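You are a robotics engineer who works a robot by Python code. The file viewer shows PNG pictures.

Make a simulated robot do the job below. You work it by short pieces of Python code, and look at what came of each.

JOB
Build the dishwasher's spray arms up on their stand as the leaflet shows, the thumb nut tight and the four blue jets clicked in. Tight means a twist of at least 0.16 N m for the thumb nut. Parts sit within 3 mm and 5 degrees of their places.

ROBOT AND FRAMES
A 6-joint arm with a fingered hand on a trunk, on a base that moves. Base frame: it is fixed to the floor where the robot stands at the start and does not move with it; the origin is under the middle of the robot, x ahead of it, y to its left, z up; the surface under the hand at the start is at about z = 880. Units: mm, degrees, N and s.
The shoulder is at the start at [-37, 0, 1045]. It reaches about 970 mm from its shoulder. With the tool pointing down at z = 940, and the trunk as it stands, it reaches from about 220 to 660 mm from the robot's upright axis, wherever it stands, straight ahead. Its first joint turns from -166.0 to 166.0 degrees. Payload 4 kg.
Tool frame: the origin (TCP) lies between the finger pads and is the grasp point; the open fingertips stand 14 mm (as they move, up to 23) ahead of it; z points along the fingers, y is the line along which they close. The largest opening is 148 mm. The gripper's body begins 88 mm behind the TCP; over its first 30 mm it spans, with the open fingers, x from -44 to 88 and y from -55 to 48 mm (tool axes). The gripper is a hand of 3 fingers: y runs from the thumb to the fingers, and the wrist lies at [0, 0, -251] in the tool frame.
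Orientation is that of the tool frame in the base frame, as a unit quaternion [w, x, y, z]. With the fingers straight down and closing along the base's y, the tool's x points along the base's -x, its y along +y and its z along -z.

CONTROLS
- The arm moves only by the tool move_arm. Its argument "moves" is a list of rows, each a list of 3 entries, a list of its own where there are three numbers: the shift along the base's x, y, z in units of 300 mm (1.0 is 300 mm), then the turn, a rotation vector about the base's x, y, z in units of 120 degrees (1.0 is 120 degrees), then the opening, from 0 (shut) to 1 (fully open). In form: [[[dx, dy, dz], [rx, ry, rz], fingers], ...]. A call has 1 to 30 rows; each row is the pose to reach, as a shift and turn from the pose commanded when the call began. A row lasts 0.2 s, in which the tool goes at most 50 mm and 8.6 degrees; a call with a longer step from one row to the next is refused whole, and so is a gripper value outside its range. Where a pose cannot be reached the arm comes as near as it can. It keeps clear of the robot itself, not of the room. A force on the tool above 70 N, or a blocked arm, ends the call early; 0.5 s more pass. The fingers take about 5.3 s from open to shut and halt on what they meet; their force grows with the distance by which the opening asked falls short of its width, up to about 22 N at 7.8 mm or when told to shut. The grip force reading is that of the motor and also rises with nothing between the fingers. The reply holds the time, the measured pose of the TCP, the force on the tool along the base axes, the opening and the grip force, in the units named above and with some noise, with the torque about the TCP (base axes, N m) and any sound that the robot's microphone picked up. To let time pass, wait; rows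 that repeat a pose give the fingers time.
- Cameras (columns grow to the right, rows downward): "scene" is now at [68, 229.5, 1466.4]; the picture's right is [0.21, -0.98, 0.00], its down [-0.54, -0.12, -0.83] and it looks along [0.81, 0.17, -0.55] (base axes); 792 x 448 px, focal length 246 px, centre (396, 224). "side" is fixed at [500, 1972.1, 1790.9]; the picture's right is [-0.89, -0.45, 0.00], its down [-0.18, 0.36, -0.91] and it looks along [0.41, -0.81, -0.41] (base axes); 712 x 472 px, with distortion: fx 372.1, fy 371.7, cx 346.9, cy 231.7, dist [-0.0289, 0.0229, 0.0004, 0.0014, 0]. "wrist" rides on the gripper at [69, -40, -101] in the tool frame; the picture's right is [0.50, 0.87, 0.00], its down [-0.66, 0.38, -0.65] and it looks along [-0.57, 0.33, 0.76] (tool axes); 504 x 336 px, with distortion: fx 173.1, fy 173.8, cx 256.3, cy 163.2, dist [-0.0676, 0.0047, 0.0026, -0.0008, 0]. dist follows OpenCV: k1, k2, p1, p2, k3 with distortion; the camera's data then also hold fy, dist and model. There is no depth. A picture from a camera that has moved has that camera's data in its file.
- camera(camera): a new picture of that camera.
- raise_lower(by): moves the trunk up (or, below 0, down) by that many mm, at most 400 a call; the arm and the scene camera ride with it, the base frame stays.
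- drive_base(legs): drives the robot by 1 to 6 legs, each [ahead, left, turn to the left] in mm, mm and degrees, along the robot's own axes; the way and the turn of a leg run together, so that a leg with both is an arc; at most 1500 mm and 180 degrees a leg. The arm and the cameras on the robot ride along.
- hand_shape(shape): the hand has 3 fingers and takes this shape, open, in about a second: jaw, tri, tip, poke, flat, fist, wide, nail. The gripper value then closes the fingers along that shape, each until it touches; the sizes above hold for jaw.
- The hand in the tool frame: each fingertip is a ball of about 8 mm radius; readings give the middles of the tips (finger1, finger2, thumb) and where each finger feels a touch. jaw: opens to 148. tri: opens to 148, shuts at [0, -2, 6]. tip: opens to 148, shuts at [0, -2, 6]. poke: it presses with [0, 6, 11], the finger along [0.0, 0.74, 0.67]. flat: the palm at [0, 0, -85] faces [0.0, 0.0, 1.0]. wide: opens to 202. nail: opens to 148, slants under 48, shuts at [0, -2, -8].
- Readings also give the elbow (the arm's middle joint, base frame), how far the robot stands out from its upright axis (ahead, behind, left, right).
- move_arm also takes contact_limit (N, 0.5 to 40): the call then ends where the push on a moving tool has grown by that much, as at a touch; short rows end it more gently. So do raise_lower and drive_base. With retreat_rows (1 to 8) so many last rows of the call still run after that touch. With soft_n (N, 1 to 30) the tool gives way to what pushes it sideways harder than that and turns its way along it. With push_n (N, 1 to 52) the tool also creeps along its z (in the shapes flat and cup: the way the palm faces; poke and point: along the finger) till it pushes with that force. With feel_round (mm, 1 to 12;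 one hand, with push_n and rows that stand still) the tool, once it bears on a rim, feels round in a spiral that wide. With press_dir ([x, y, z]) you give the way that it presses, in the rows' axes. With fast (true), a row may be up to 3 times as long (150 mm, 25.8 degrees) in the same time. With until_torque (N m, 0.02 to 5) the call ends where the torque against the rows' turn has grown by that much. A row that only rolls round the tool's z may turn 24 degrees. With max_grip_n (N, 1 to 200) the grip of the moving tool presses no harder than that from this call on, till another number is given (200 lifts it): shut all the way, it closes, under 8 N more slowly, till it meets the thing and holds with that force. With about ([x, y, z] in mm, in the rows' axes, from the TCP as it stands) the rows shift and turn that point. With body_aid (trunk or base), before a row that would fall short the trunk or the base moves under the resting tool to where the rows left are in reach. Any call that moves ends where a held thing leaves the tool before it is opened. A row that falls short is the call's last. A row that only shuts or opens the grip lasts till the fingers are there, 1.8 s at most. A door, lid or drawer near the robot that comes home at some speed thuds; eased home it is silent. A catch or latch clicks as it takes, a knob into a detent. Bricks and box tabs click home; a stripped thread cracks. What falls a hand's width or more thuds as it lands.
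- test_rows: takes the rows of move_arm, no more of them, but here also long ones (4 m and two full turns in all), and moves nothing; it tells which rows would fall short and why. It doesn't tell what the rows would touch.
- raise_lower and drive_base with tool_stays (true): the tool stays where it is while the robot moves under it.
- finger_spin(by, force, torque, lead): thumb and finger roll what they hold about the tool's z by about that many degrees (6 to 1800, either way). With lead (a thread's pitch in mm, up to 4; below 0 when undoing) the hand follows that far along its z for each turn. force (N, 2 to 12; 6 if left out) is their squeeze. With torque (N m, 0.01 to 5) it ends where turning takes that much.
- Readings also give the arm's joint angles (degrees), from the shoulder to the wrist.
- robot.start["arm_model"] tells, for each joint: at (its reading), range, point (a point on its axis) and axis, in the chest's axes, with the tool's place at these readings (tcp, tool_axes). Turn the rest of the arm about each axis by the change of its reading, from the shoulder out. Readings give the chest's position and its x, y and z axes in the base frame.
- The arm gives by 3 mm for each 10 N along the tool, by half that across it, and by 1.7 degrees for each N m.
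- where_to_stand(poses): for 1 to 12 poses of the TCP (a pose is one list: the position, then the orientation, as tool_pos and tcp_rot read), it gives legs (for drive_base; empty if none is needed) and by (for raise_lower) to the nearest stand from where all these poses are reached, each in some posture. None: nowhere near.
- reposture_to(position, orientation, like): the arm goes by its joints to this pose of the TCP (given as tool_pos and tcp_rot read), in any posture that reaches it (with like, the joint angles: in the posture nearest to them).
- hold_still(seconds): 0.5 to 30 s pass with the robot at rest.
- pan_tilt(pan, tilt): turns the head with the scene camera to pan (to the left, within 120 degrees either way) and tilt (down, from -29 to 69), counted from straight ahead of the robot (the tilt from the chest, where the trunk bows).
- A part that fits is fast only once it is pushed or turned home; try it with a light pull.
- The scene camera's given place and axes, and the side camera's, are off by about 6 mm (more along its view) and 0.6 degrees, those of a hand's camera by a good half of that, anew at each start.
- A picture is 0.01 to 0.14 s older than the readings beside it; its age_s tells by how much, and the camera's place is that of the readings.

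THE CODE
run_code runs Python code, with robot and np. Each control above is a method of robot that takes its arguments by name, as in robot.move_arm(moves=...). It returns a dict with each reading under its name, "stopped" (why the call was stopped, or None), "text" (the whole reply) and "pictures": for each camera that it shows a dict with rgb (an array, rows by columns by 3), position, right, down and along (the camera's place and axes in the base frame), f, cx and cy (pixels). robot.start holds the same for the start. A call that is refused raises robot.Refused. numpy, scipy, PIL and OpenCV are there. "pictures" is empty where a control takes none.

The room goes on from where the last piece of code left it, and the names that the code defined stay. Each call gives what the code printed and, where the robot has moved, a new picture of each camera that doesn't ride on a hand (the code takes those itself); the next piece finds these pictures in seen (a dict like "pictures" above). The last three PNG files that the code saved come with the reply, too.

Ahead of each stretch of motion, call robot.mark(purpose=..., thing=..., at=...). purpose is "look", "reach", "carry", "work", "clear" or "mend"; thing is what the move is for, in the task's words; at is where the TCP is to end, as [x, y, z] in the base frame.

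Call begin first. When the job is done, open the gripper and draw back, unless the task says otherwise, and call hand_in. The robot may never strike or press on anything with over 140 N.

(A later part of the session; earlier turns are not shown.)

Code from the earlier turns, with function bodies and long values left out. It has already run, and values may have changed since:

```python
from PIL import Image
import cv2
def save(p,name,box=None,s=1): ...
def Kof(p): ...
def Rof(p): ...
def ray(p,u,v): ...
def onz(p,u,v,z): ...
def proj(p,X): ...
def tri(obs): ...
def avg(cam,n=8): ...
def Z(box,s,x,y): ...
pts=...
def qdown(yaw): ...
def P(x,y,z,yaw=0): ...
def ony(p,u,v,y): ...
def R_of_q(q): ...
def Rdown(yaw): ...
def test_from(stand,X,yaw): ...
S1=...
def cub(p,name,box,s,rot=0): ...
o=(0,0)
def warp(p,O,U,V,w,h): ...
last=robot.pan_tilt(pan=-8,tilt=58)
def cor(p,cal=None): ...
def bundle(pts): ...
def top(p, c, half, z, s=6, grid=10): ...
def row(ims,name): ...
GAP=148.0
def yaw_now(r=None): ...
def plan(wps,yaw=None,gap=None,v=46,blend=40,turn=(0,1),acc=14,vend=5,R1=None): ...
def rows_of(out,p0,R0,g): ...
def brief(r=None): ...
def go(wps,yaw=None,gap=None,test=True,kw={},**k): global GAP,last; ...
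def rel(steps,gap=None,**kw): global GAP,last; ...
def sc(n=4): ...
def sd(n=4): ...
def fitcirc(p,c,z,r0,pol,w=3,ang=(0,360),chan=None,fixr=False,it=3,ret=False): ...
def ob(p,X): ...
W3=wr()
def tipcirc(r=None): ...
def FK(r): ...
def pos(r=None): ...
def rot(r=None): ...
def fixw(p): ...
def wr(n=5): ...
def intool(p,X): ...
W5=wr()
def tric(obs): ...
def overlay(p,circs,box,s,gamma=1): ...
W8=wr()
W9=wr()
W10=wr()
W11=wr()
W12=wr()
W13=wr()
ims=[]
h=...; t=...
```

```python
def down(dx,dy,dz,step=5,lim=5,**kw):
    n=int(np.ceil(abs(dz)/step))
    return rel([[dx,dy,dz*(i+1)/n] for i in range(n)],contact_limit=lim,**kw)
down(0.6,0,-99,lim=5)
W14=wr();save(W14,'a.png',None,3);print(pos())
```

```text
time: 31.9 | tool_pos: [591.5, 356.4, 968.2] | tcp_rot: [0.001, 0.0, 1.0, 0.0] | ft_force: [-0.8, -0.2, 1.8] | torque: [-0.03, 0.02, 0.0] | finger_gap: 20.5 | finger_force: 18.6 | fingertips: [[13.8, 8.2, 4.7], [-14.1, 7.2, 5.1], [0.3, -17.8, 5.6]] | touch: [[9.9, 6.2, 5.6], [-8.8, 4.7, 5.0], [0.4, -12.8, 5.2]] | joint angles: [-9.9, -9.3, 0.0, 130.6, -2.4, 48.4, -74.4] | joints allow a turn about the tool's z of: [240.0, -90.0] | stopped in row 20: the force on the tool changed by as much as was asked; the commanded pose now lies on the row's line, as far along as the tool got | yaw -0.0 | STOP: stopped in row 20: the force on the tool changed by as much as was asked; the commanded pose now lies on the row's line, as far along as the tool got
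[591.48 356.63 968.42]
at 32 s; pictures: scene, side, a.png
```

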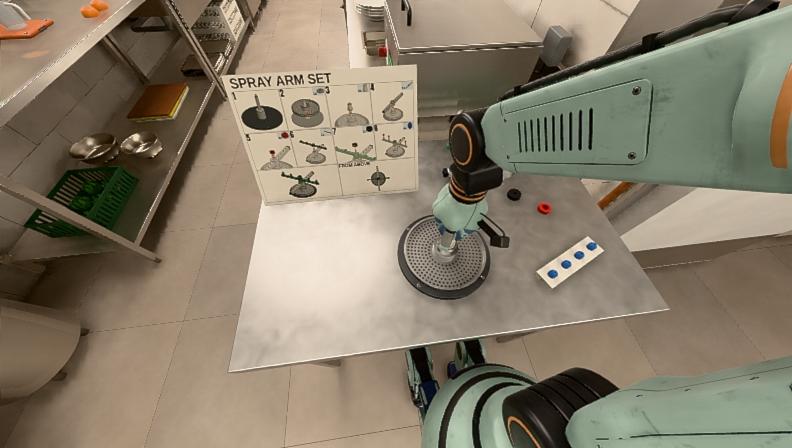

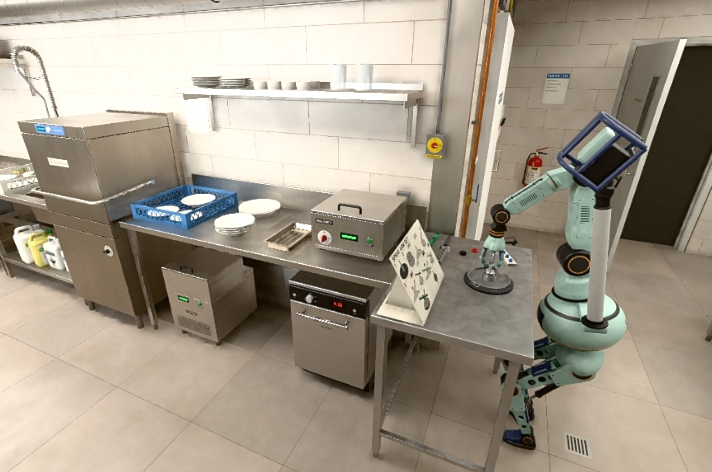

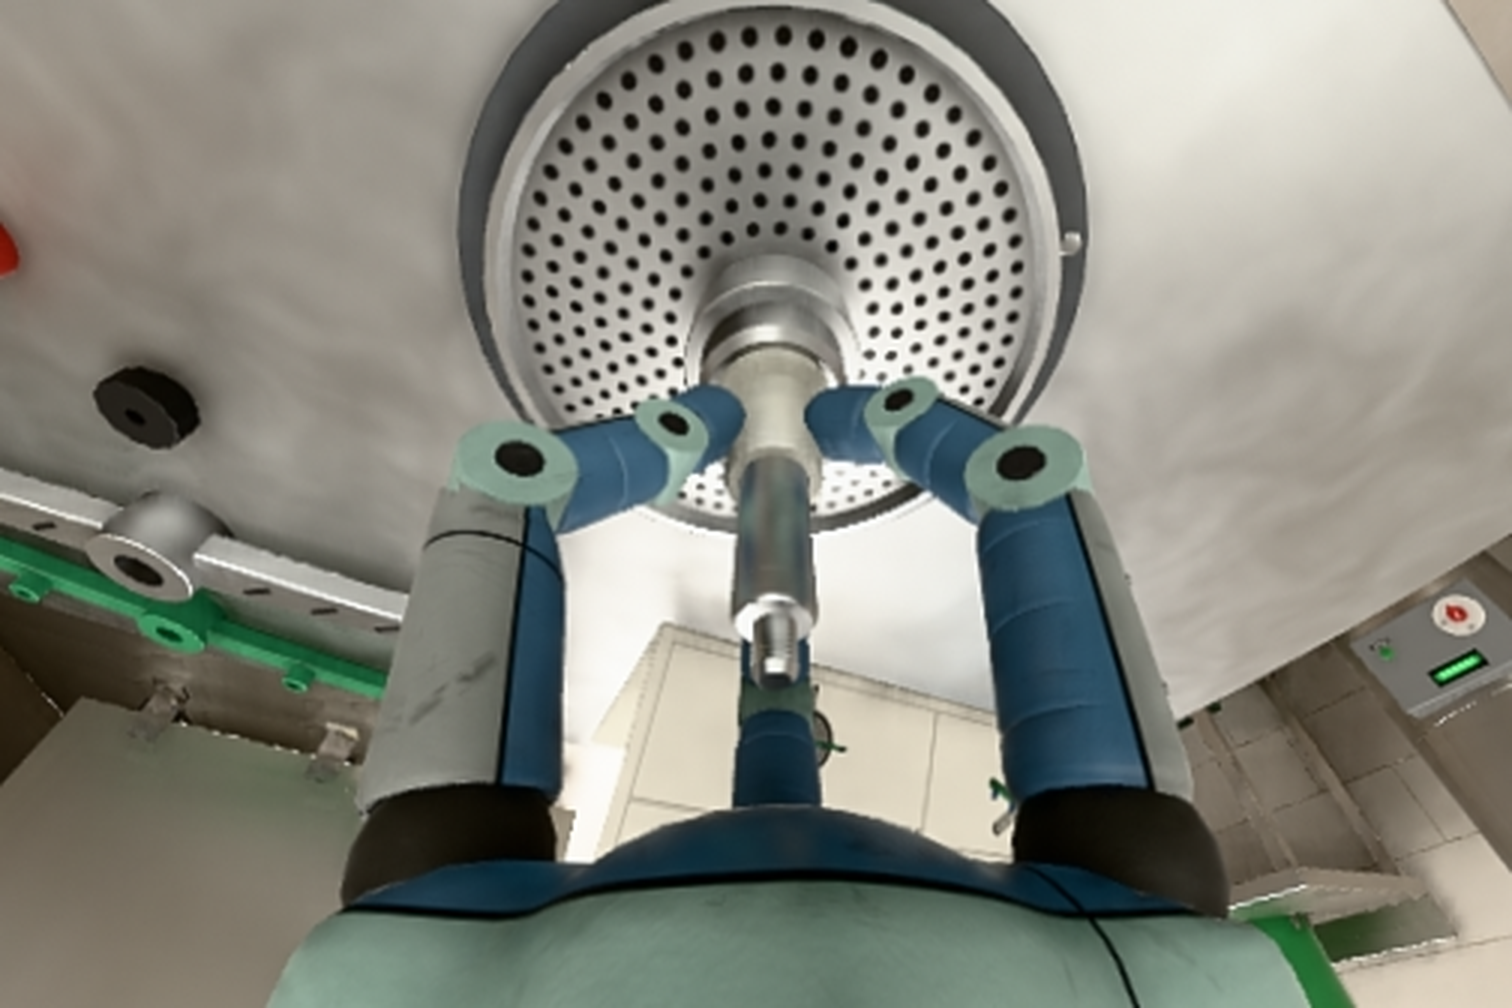

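```python
pts['steel']+=[(W10,*Z(o,3,906,638)),(W14,*Z(o,3,138,570)),(W8,*Z(o,3,90,608))]
pts['green']+=[(W14,*Z(o,3,168,634)),(W8,*Z(o,3,129,667))]
pts['nut']+=[(W14,*Z(o,3,135,416)),(W8,*Z(o,3,76,450))]
pts['red']+=[(W10,*Z(o,3,1028,290))];pts['bush']+=[(W10,*Z(o,3,761,390))]
pts['g1']+=[(W10,*Z(o,3,958,762))];pts['g2']+=[(W10,*Z(o,3,886,739)),(W14,*Z(o,3,295,685)),(W8,*Z(o,3,263,720))];pts['g3']+=[(W10,*Z(o,3,666,663)),(W14,*Z(o,3,25,593))];pts['g4']+=[(W10,*Z(o,3,537,616))]
CAL,XP=bundle(pts);print(CAL)
for k in ['tip','steel','green','nut','red','g1','g2','g3','g4']: print(k,XP[k],[np.round(proj(cor(p),XP[k])[0]-[u,v],1).tolist() for p,u,v in pts[k]])
ims=[top(p,(870,125),220,905,3,20)[330:900] for p in (S1,W10)]
Image.fromarray(np.vstack(ims)).save('a.png')
cub(W14,'b.png',(0,140,140,240),9,180)
row([top(p,XP['steel'],45,XP['steel'][2],5) for p in (W5,W10,W14)],'c.png')
```

```text
rms 0.3404126241683112
{'scene': array([-0.27, -0.25,  7.04,  0.1 , -0.38, -0.17]), 'wrist': array([ 0.26,  0.36, -1.42, -0.15,  0.19,  0.06]), 'side': array([ 1.86,  0.37,  0.94, -0.02,  0.05,  0.08])}
tip [ 590.17  356.67 1027.23] [[-0.2, 1.1], [0.1, -0.1], [0.1, -0.6], [0.3, 0.0], [-0.4, 0.4], [0.5, -0.2]]
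steel [848.63 125.22 915.16] [[0.3, 0.2], [-1.0, -0.1], [0.5, 1.0], [0.1, 0.4], [-0.2, -0.0], [1.0, -0.3], [-0.2, 0.4], [-0.1, 0.1], [0.1, -0.1], [-0.2, -0.1]]
green [940.31 115.19 904.94] [[0.4, 0.1], [0.5, 0.4], [0.3, 0.1], [0.3, 0.1], [-0.1, 0.6], [0.2, -0.1], [0.1, 0.3]]
nut [750.1  131.21 898.73] [[-0.0, -0.1], [0.0, -0.2], [-0.2, -0.0], [-0.3, -0.0], [-0.2, -0.1], [0.1, -0.0], [-0.1, -0.1]]
red [701.87  61.64 893.  ] [[0.2, -0.2], [-0.1, 0.1], [-0.1, 0.0], [-0.6, 0.3], [0.1, -0.1], [-0.3, -0.3], [-0.0, 0.2]]
g1 [955.67 264.23 909.69] [[-0.1, -0.0], [0.1, -0.0], [0.0, -0.0]]
g2 [949.05 194.63 909.8 ] [[-0.0, -0.3], [0.3, -0.2], [0.5, 0.4], [0.3, -0.2], [-0.3, -0.2], [-0.0, -0.1]]
g3 [934.09  35.7  909.6 ] [[-0.0, -0.3], [0.2, -0.2], [-0.2, 0.1], [0.6, 0.4], [0.2, -0.2], [-0.1, -0.5]]
g4 [926.95 -34.06 909.74] [[-0.0, -0.1], [0.1, -0.0], [-0.0, 0.5], [0.1, -0.4]]
at 32 s; pictures: a.png, b.png, c.png
```

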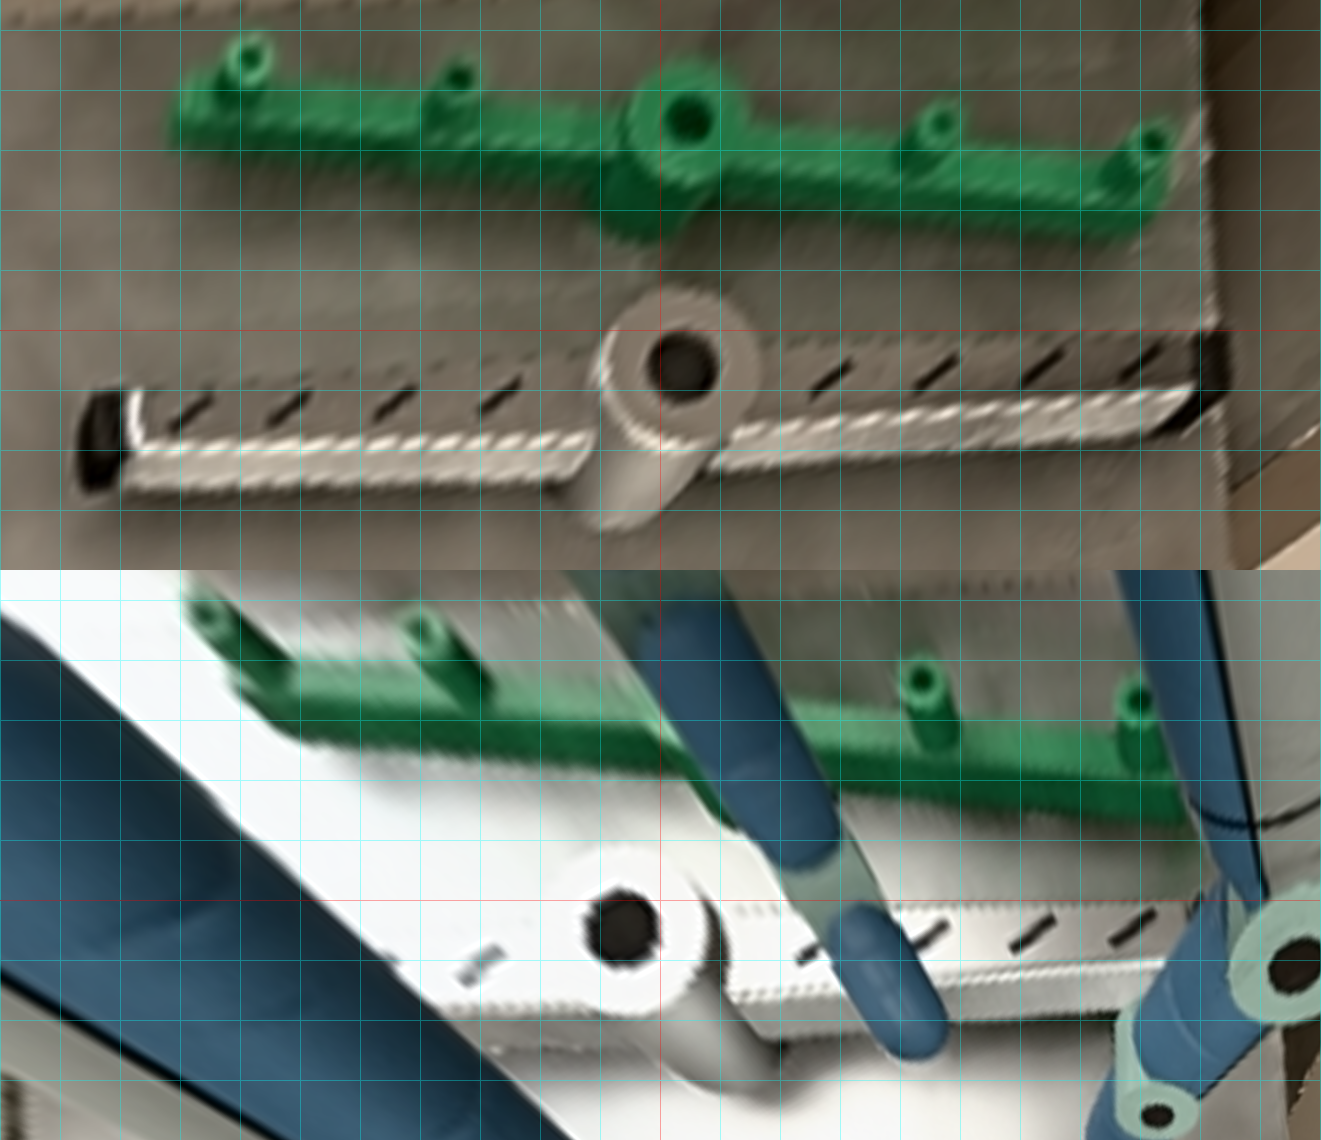

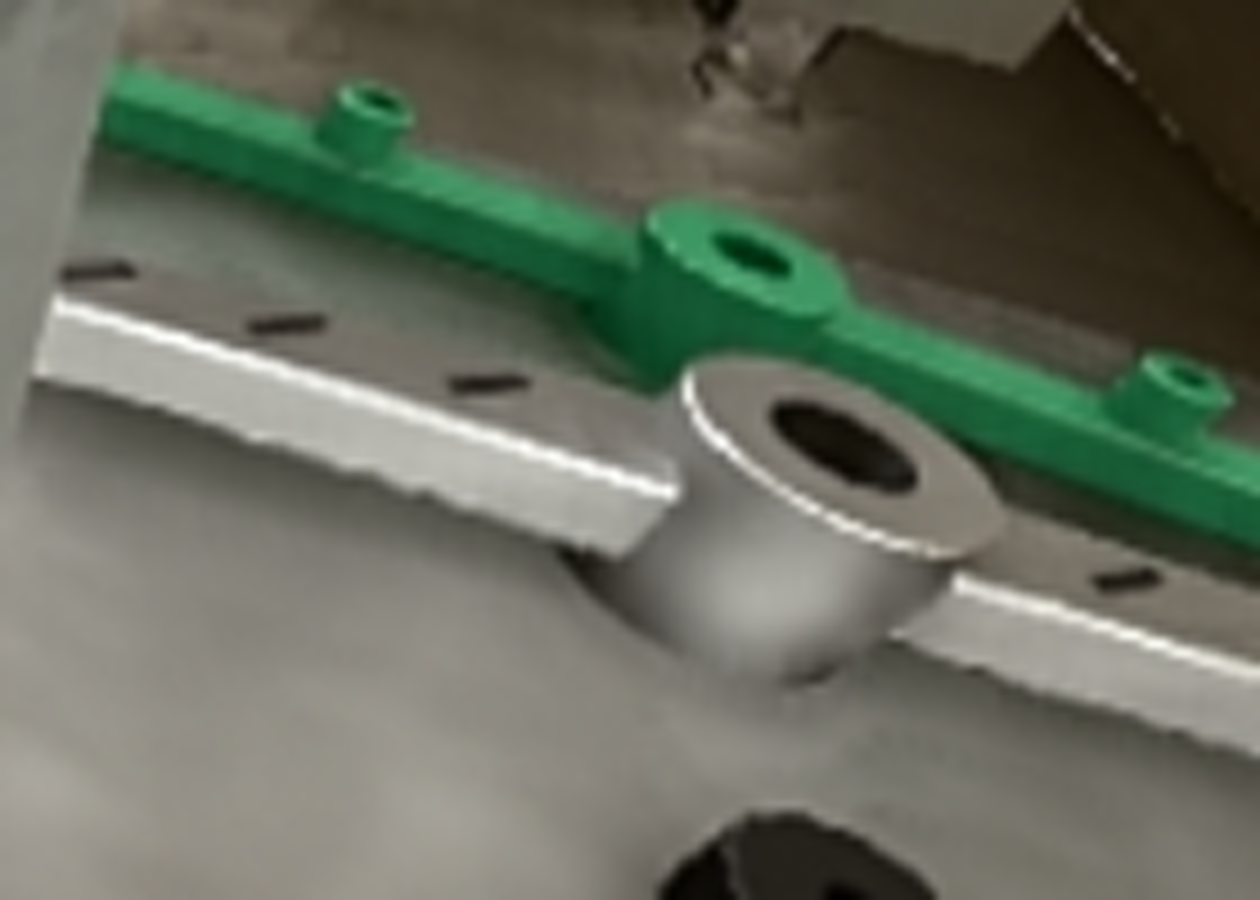

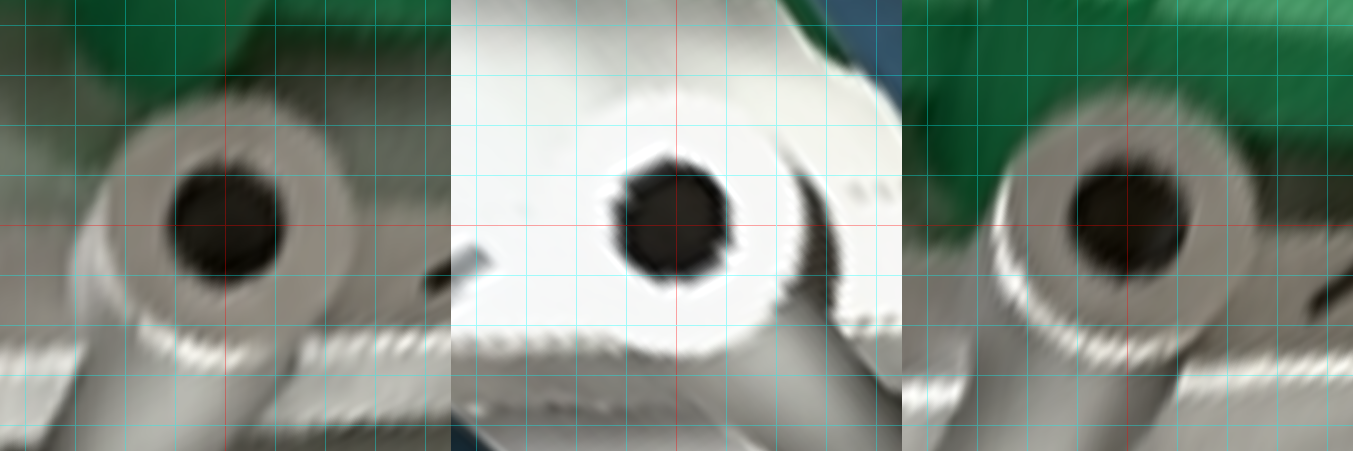

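```python
robot.mark(purpose='clear',thing='white bush',at=[591,357,1055])
rel([[0,0,0]],gap=34)
W15=wr()
robot.mark(purpose='reach',thing='steel spray arm',at=[851,125,904])
go([[591.5,356.6,1085],[830,145,1015],[851.4,125.4,985],[851.4,125.4,950]],yaw=-87,gap=86,blend=[35,60,20],turn=(0.08,0.95))
W16=wr();save(W16,'a.png',None,3)
print(W16['tcp'])
for z in (913,915,917): print(fitcirc(W16,XP['steel'],z,12.2,1,w=5))
Image.fromarray(top(W16,XP['steel'],120,905,5)[350:850]).save('b.png')
```

```text
time: 33.0 | tool_pos: [591.4, 356.4, 968.1] | tcp_rot: [0.001, 0.0, 1.0, 0.0] | ft_force: [0.1, 0.3, -0.1] | mean force: [-0.11, -0.14, 0.67] | torque: [-0.02, 0.01, 0.01] | finger_gap: 35.0 | finger_force: 0.1 | fingertips: [[21.9, 13.0, 6.4], [-22.4, 12.2, 6.2], [-0.1, -25.4, 5.2]] | joint angles: [-9.8, -9.3, 0.0, 130.6, -2.3, 48.4, -74.4] | joints allow a turn about the tool's z of: [240.0, -90.0] | yaw -0.2 | STOP: None
time: 36.6 | tool_pos: [851.2, 125.9, 950.4] | tcp_rot: [-0.003, 0.687, 0.726, -0.002] | ft_force: [-0.2, 0.4, 0.3] | torque: [0.01, 0.0, 0.02] | finger_gap: 85.1 | finger_force: 0.2 | fingertips: [[43.8, 24.5, 6.1], [-44.2, 25.1, 5.9], [-0.3, -51.2, 6.2]] | joint angles: [20.7, 30.6, 0.0, 73.6, 4.1, 66.6, -20.9] | joints allow a turn about the tool's z of: [190.0, -150.0] | yaw -86.9 | STOP: None
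[851.32 125.61 950.51]
[851.37 124.22 913.    12.58   0.1    1.  ]
[850.76 125.18 915.    12.4    0.1    1.  ]
[850.16 126.16 917.    12.22   0.1    1.  ]
at 37 s; pictures: scene, side, a.png, b.png
```

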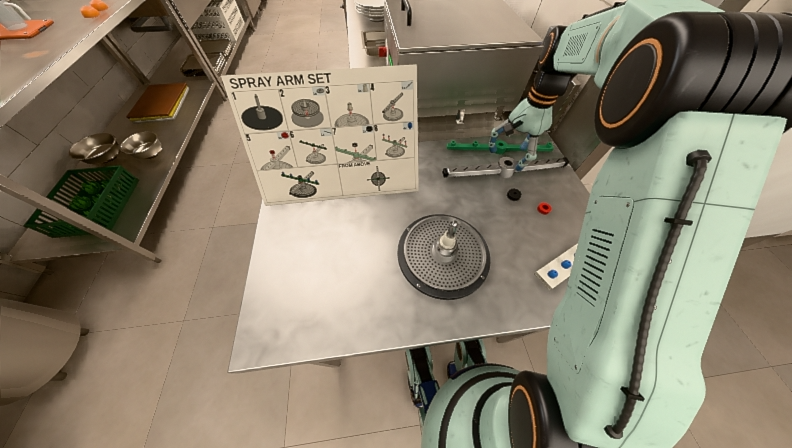

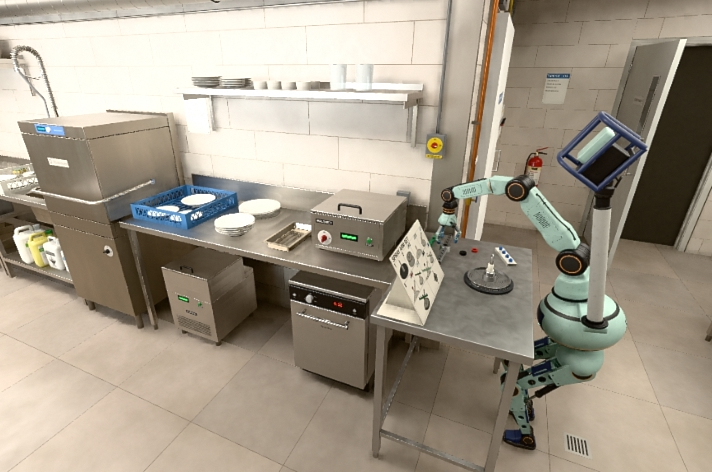

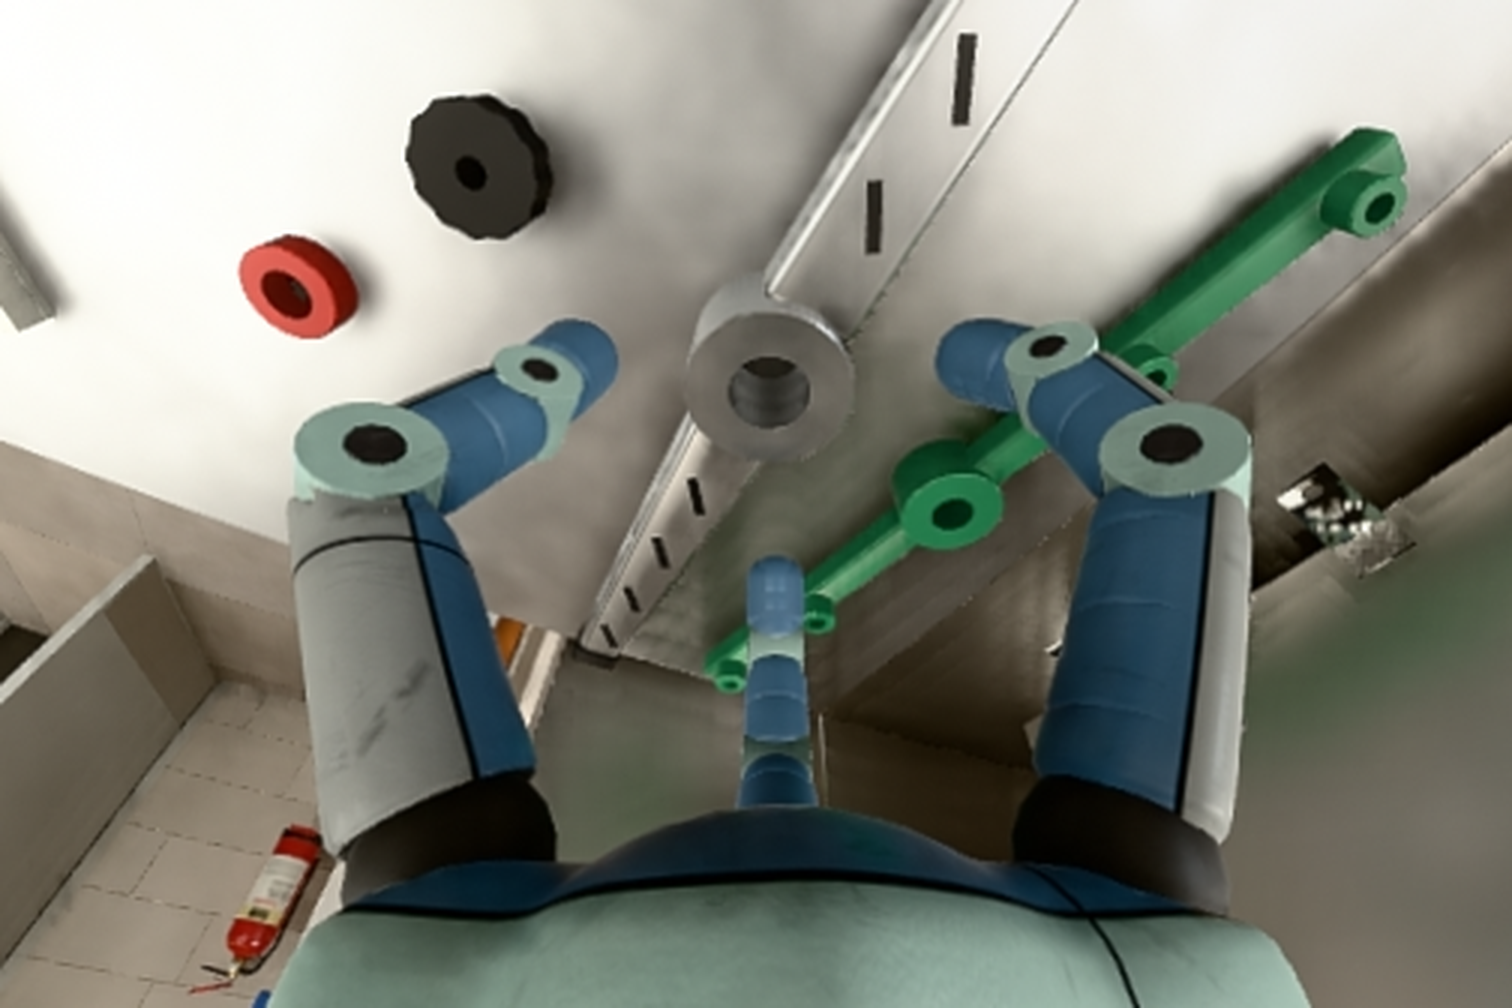

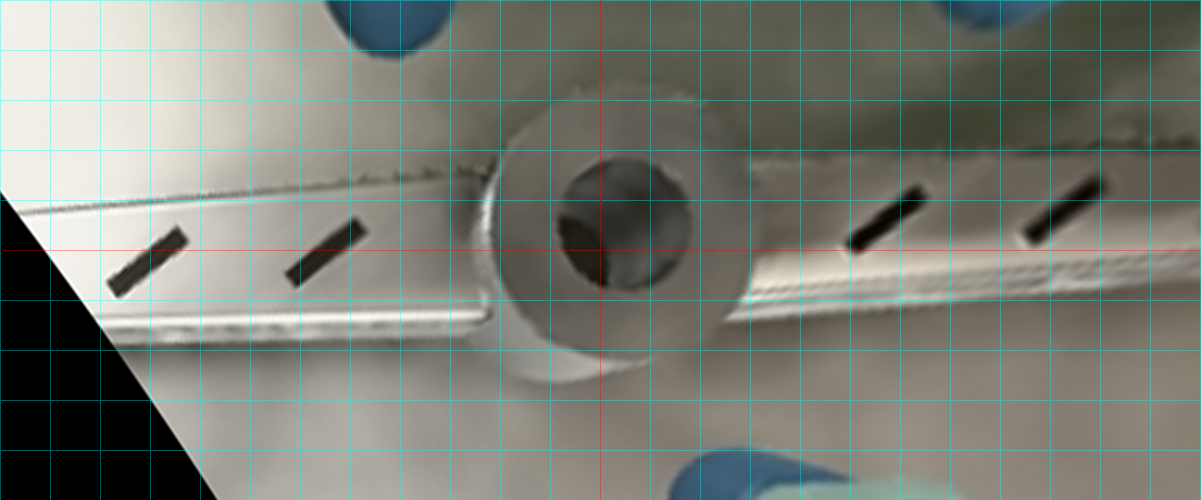

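```python
pts['steel']+=[ob(W16,fitcirc(W16,XP['steel'],915,12.2,1,w=5))]
pts['green']+=[(W16,*Z(o,3,952,514))];pts['nut']+=[(W16,*Z(o,3,470,173))];pts['red']+=[(W16,*Z(o,3,287,293))]
pts['g1']+=[(W16,*Z(o,3,1379,208))];pts['g3']+=[(W16,*Z(o,3,818,622))];pts['g4']+=[(W16,*Z(o,3,729,684))]
CAL0=dict(CAL)
CAL,XP=bundle(pts);print(CAL)
for k in ['tip','steel','green','nut','red','g1','g2','g3','g4']: print(k,XP[k],[np.round(proj(cor(p),XP[k])[0]-[u,v],1).tolist() for p,u,v in pts[k]])
h=fitcirc(W16,XP['steel'],915,12.2,1,w=5);print(h)
go([[h[0]+2.5,h[1]+.1,905.5]],yaw=-86.8,gap=76,v=25)
W17=wr()
rel([[0,0,0]],gap=0)
W18=wr();save(W18,'a.png',None,3)
for z in (913,915,917): print(fitcirc(W16,h,z,12.2,1),fitcirc(W17,h,z,12.2,1,w=4),intool(W18,fitcirc(W18,h,z,12.2,1,w=4)))
```

```text
rms 0.33913415442065403
{'scene': array([ 0.34, -1.44,  6.88,  0.09, -0.41, -0.15]), 'wrist': array([-0.91,  1.24, -1.81, -0.15,  0.22,  0.08]), 'side': array([ 1.33,  0.03,  1.32, -0.06,  0.05,  0.08])}
tip [ 591.15  355.83 1028.12] [[-0.1, 1.2], [0.1, -0.1], [0.1, -0.6], [0.3, 0.0], [-0.4, 0.4], [0.4, -0.2]]
steel [849.79 124.23 916.16] [[0.3, 0.2], [-1.0, -0.1], [0.5, 1.0], [0.1, 0.4], [-0.3, -0.0], [1.0, -0.3], [-0.2, 0.4], [-0.2, 0.2], [0.1, -0.1], [-0.2, -0.1], [-0.1, -0.0]]
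green [941.66 114.21 906.02] [[0.4, 0.1], [0.5, 0.3], [0.2, 0.1], [0.3, 0.1], [-0.1, 0.6], [0.2, -0.1], [0.1, 0.4], [-0.1, 0.0]]
nut [750.98 130.3  899.89] [[0.0, -0.0], [0.1, -0.2], [-0.2, -0.0], [-0.3, 0.0], [-0.3, -0.1], [-0.0, -0.0], [-0.2, -0.1], [0.2, -0.1]]
red [702.95  60.78 893.76] [[0.1, -0.1], [-0.1, 0.1], [-0.2, 0.0], [-0.9, 0.3], [0.2, -0.1], [-0.1, -0.3], [-0.1, 0.2], [-0.2, 0.2]]
g1 [956.6  263.72 910.73] [[-0.3, -0.0], [-0.0, -0.0], [0.2, 0.1], [-0.1, 0.1]]
g2 [950.14 193.65 910.81] [[-0.0, -0.3], [0.3, -0.2], [0.5, 0.4], [0.3, -0.1], [-0.3, -0.2], [-0.0, -0.1]]
g3 [935.04  34.67 910.84] [[0.0, -0.3], [0.2, -0.2], [-0.3, -0.0], [0.5, 0.4], [0.1, -0.1], [-0.2, -0.5], [0.1, -0.2]]
g4 [927.64 -34.9  911.29] [[0.1, -0.2], [0.2, -0.0], [-0.2, 0.6], [0.1, -0.1], [0.1, -0.5]]
[850.22 123.69 915.    12.48   0.1    1.  ]
time: 37.7 | tool_pos: [853.1, 124.9, 904.6] | tcp_rot: [0.0, 0.688, 0.726, 0.002] | ft_force: [0.3, 0.7, 0.0] | torque: [0.0, -0.02, -0.03] | finger_gap: 75.5 | finger_force: 0.1 | fingertips: [[39.0, 22.9, 5.8], [-40.2, 22.9, 5.5], [0.6, -45.5, 6.0]] | joint angles: [20.6, 33.3, 0.0, 76.6, 4.4, 60.4, -21.3] | joints allow a turn about the tool's z of: [190.0, -150.0] | yaw -86.9 | STOP: None
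time: 39.4 | tool_pos: [853.3, 124.9, 904.3] | tcp_rot: [0.0, 0.688, 0.726, 0.002] | ft_force: [0.3, -0.5, 0.5] | mean force: [0.34, 0.0, -0.15] | torque: [-0.02, 0.06, -0.02] | finger_gap: 50.4 | finger_force: 22.1 | fingertips: [[20.9, 17.1, 3.4], [-21.9, 16.7, 3.5], [-0.2, -33.6, 4.3]] | touch: [[18.6, 12.9, 3.2], [-20.5, 12.1, 2.7], [-0.3, -29.0, 5.6]] | joint angles: [20.5, 33.3, 0.0, 76.6, 4.4, 60.4, -21.2] | joints allow a turn about the tool's z of: [190.0, -150.0] | yaw -86.9 | STOP: None
[850.84 122.73 913.    12.65   0.1    0.99] [851.13 121.77 913.    12.8    0.06   1.  ] [-2.75 -2.72 -8.09]
[850.23 123.7  915.    12.47   0.1    0.99] [850.24 123.2  915.    12.54   0.06   1.  ] [ -1.26  -3.51 -10.09]
[849.62 124.66 917.    12.3    0.1    0.99] [849.36 124.61 917.    12.27   0.06   1.  ] [  0.23  -4.3  -12.08]
at 39 s; pictures: scene, side, a.png
```

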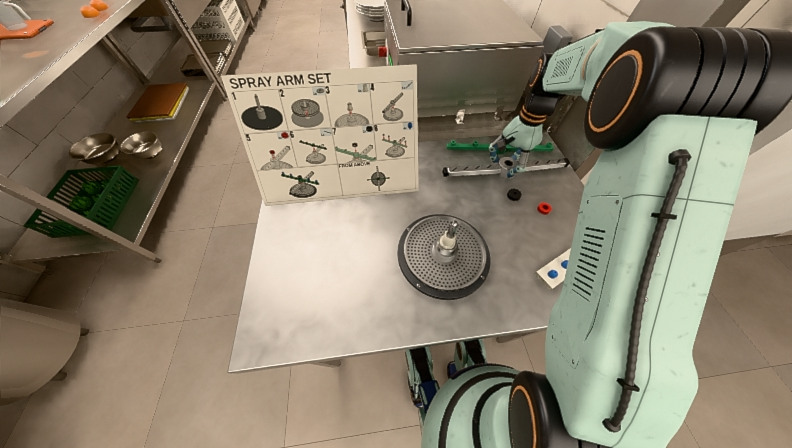

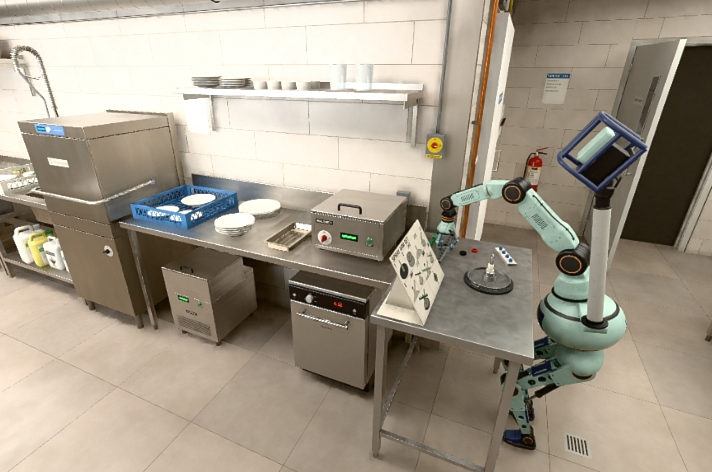

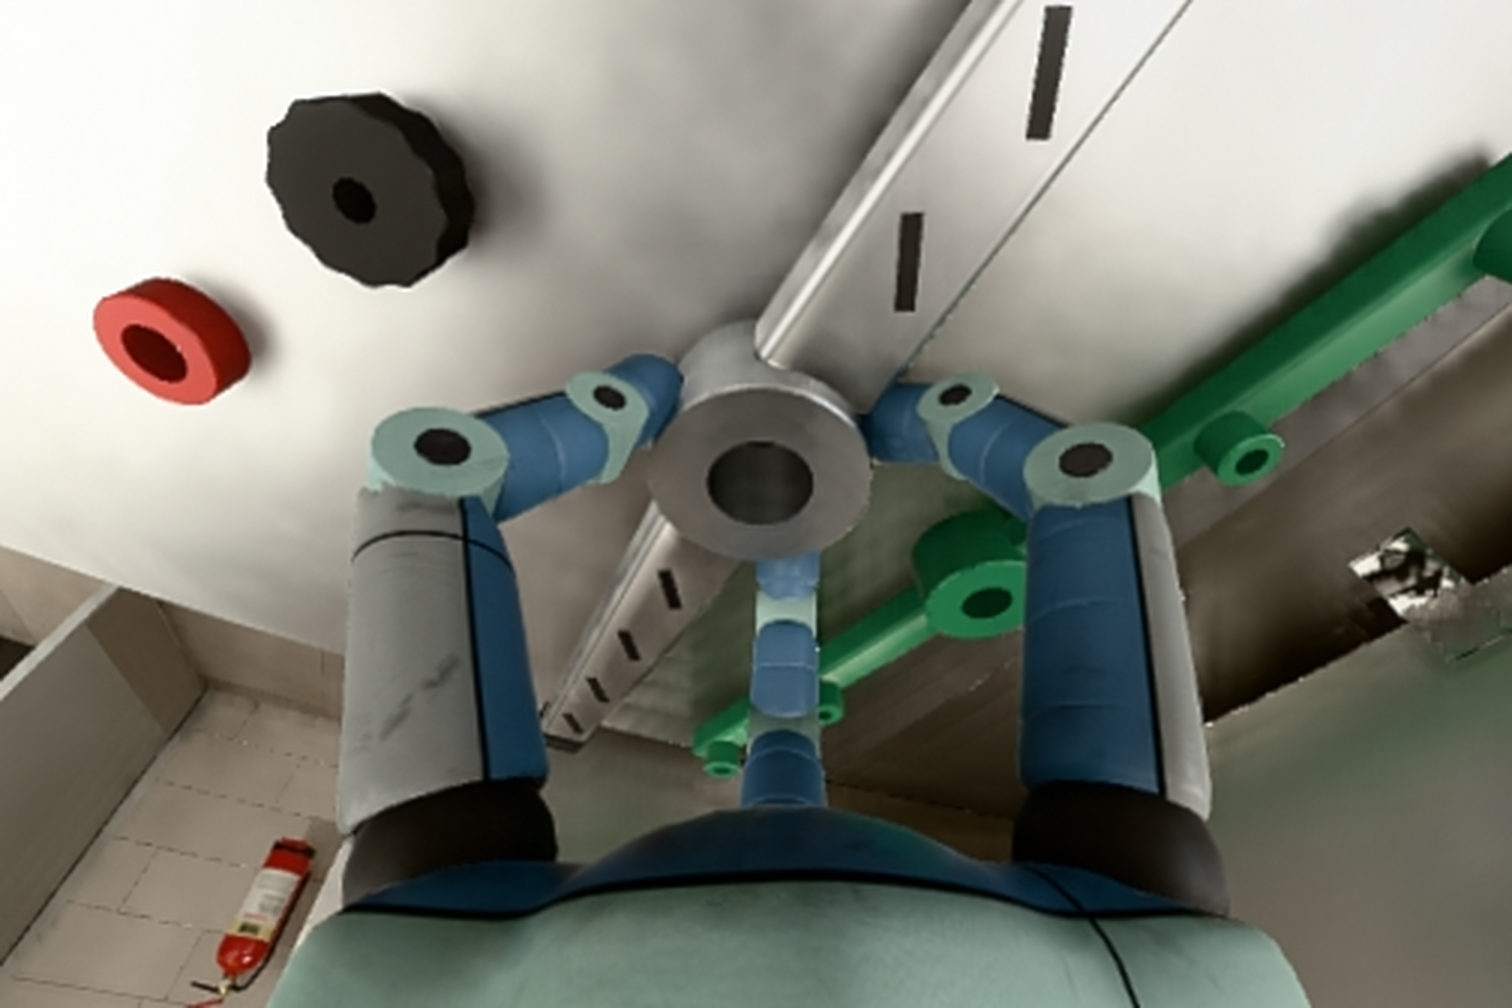

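```python
SP=np.array([591.1,355.7])
def leafdist(X):
    U=XP['BL']-XP['BR'];V=XP['TL']-XP['BL'];d=X-XP['BR']
    a=np.clip(d@U/(U@U),0,1);b=np.clip(d@V/(V@V),0,1)
    return np.linalg.norm(d-a[:,None]*U-b[:,None]*V,axis=1).min()
def barcheck(out,half,dz):
    m=[]
    for p,R in out:
        X=p+R.apply(np.c_[np.linspace(-half,half,40),np.zeros(40),np.full(40,dz)])
        ds=np.hypot(np.linalg.norm(X[:,:2]-SP,axis=1),np.maximum(X[:,2]-1028,0)).min()
        m.append([ds,leafdist(X),np.linalg.norm(X-[271,283,1045],axis=1).min(),X[:,0].max()])
    m=np.array(m);print('rows',len(out),'spindle,leaflet,shoulder',m[:,:3].min(0),'xmax',m[:,3].max());return m[:,:3].min(0)
p0=pos();wp=[[p0[0],p0[1],1000],[730,235,1085],[590.7,359.8,1085],[590.7,359.8,1060]];k=dict(yaw=3,blend=[45,60,15],turn=(0.2,0.93),v=40)
m=barcheck(plan(wp,**k),190,12)
if m[0]>15 and m[1]>45 and m[2]>120:
    robot.mark(purpose='carry',thing='steel spray arm',at=[591,360,967])
    go(wp,**k)
    W19=wr();t=W19['tcp'];print(t,np.degrees((rot()*Rdown(3).inv()).as_rotvec()))
    h=fitcirc(W19,SP,t[2]+11.6,12.3,1,w=4);print(h,intool(W19,h))
    save(W19,'a.png',None,3)
```

```text
rows 18 spindle,leaflet,shoulder [ 20.95  73.86 146.18] xmax 874.0495305741681
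time: 43.4 | tool_pos: [591.4, 358.1, 1059.2] | tcp_rot: [0.001, -0.028, 1.0, 0.0] | ft_force: [0.4, 0.2, -3.8] | torque: [0.02, 0.02, 0.02] | finger_gap: 49.5 | finger_force: 22.1 | fingertips: [[21.0, 13.7, 4.2], [-22.5, 12.8, 3.5], [-0.8, -37.2, 6.0]] | touch: [[20.1, 8.9, 5.3], [-20.7, 8.9, 5.2], [0.7, -31.9, 6.4]] | joint angles: [-10.8, -16.4, 0.0, 121.2, -2.1, 64.9, -77.5] | joints allow a turn about the tool's z of: [250.0, -90.0] | yaw 3.2 | STOP: None
[ 590.27  358.23 1059.61] [ 0.06 -0.09  0.23]
[ 590.05  350.46 1071.21   12.12    0.08    0.99] [  0.64  -7.73 -11.61]
at 43 s; pictures: scene, side, a.png
```

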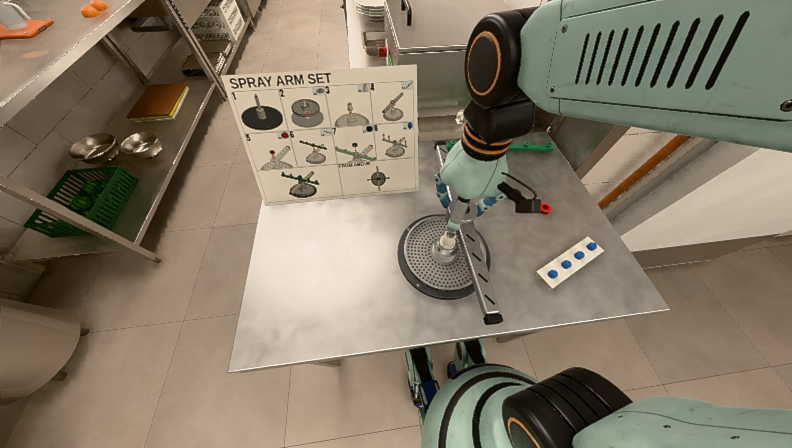

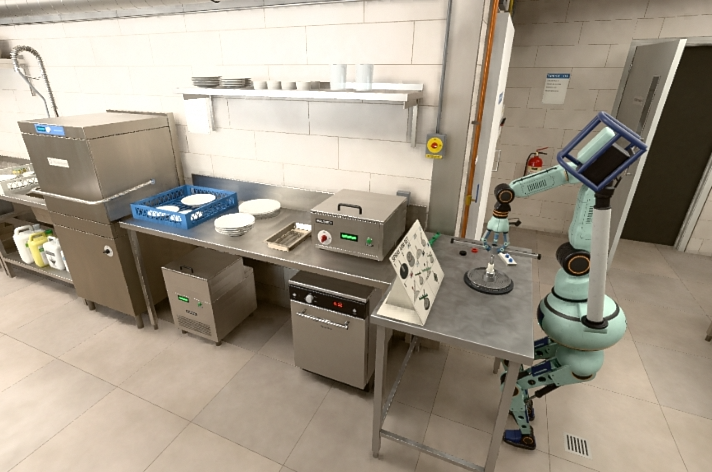

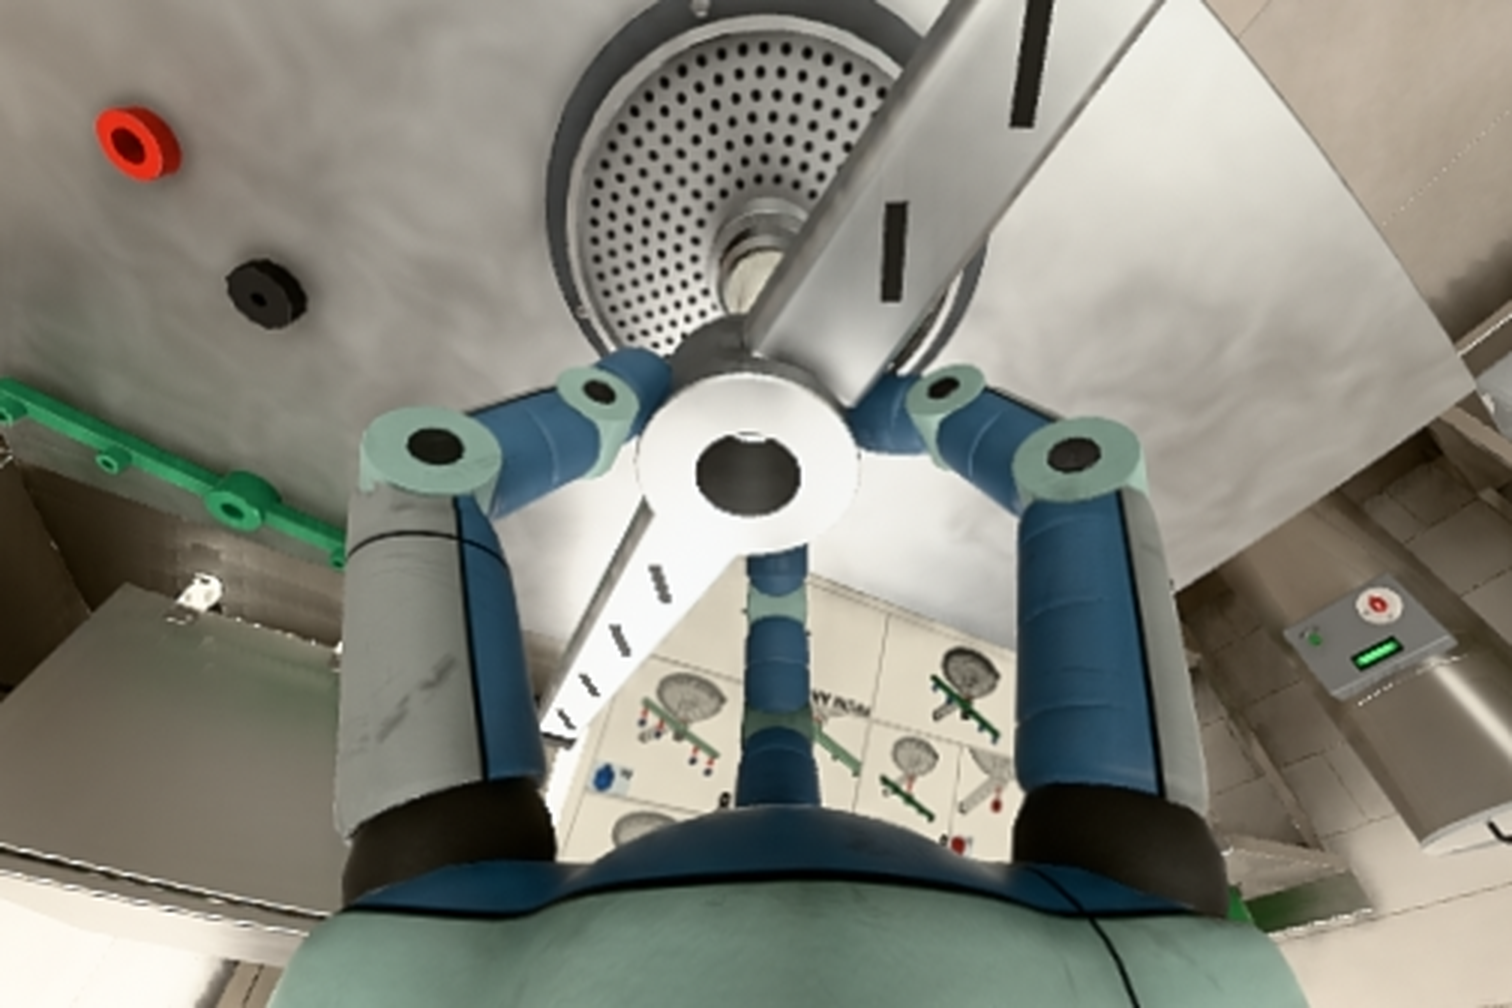

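```python
def blob(p,u,v,rad=(8,25),dark=True):
    g=np.asarray(p['rgb'],float).mean(2);u0,v0=int(round(u)),int(round(v))
    y0=max(v0-rad[1],0);a=g[y0:v0+rad[1]+1,u0-rad[0]:u0+rad[0]+1]
    a=cv2.resize(a,None,fx=6,fy=6,interpolation=cv2.INTER_CUBIC)
    cy,cx=int((v-y0+.5)*6),int((u-u0+rad[0]+.5)*6)
    lo=a[cy-6:cy+7,cx-6:cx+7].min();hi=np.percentile(a[cy-6:cy+7,max(cx-42,0):cx+43],75)
    n,l,s,c=cv2.connectedComponentsWithStats((a<(lo+hi)/2).astype(np.uint8));i=l[cy,cx]
    return np.array([u0-rad[0]+(c[i][0]+.5)/6-.5,y0+(c[i][1]+.5)/6-.5])
for p,uv,dz in ((W18,[(908,262),(669,590),(628,645),(597,689)],11.6),(W19,[(894,251),(660,584),(620,641),(590,686)],10.6)):
    t=p['tcp'];print([intool(p,onz(cor(p),*blob(p,*Z(o,3,*q)),t[2]+dz-8)) for q in uv])
    print(intool(p,fitcirc(p,t+rot(p['r']).apply([0,-6,0]),t[2]+dz,12.3,1,w=4)))
ims=[]
for p,dz in ((W17,11.6),(W18,11.6),(W19,10.6)):
    t=p['tcp'];h=fitcirc(p,t+rot(p['r']).apply([0,-5,0]),t[2]+dz,12.3,1,w=4);print(h)
    ims.append(overlay(p,[h[:4],(*h[:3],26),(*h[:2],h[2]-34,26),(*h[:2],h[2]-34,12.3)],(205,95,295,190),6,.7))
row(ims,'a.png')
```

```text
[array([55.47, -3.6 , -3.42]), array([-55.67,  -4.75,  -3.79]), array([-90.88,  -5.32,  -3.91]), array([-126.99,   -5.22,   -4.03])]
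[ -0.13  -4.11 -11.61]
[array([55.61, -6.97, -2.7 ]), array([-56.07,  -8.  ,  -2.52]), array([-91.68,  -8.59,  -2.46]), array([-127.8 ,   -8.92,   -2.4 ])]
[ -0.1   -7.38 -10.61]
[849.49 124.41 916.71  12.31   0.06   1.  ]
[849.16 124.25 916.52  12.42   0.06   1.  ]
[ 590.77  350.87 1070.21   12.26    0.08    0.99]
at 43 s; pictures: a.png
```

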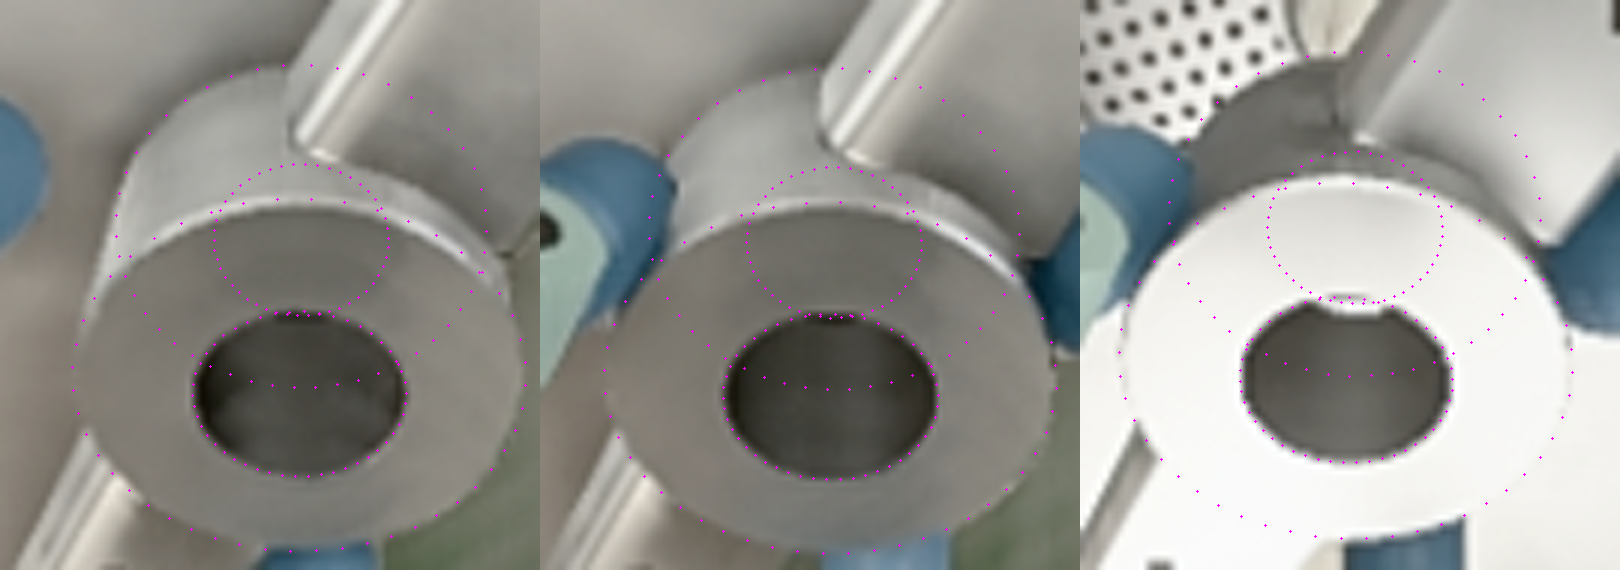

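```python
def relr(steps,gap=None,**kw):
    global last,GAP
    if gap is not None: GAP=gap
    last=robot.move_arm(moves=[[[float(a)/300 for a in s[:3]],[float(a)/120 for a in s[3:6]],GAP/148] for s in steps],**kw);brief();return last
relr([[.3,4.3,-5,-1.4,0,0],[.3,4.5,-16,-1.8,0,0],[.3,4.5,-30,-1.8,0,0],[.3,4.5,-43,-1.8,0,0],[.3,4.5,-51,-1.8,0,0],[.3,4.5,-54.5,-1.8,0,0]])
W20=wr();t=W20['tcp'];h=fitcirc(W20,SP,t[2]+10.8,12.3,1,w=2.5);print(t,h)
row([overlay(W20,[h[:4],(*h[:3],26),(*h[:2],h[2]-34,26),(*SP,1015.8,7.7),(*SP,1028,3.7)],(205,95,295,190),9,.8),overlay(W20,[],(205,95,295,190),9,.8)],'a.png')
```

```text
time: 45.1 | tool_pos: [590.5, 362.2, 1003.7] | tcp_rot: [0.003, -0.028, 0.999, -0.015] | ft_force: [-0.7, 0.5, -3.0] | torque: [0.01, -0.01, 0.03] | finger_gap: 49.5 | finger_force: 22.0 | fingertips: [[21.0, 13.7, 4.2], [-22.5, 12.8, 3.5], [-0.8, -37.2, 6.0]] | touch: [[20.3, 9.0, 5.6], [-21.2, 8.9, 5.4], [-0.1, -31.9, 6.2]] | joint angles: [-12.9, -12.3, 0.0, 126.9, -5.0, 55.7, -73.5] | joints allow a turn about the tool's z of: [240.0, -90.0] | yaw 3.3 | STOP: None
[ 590.45  362.6  1005.13] [ 590.93  355.62 1015.93   12.21    0.1     0.9 ]
at 45 s; pictures: scene, side, a.png
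```

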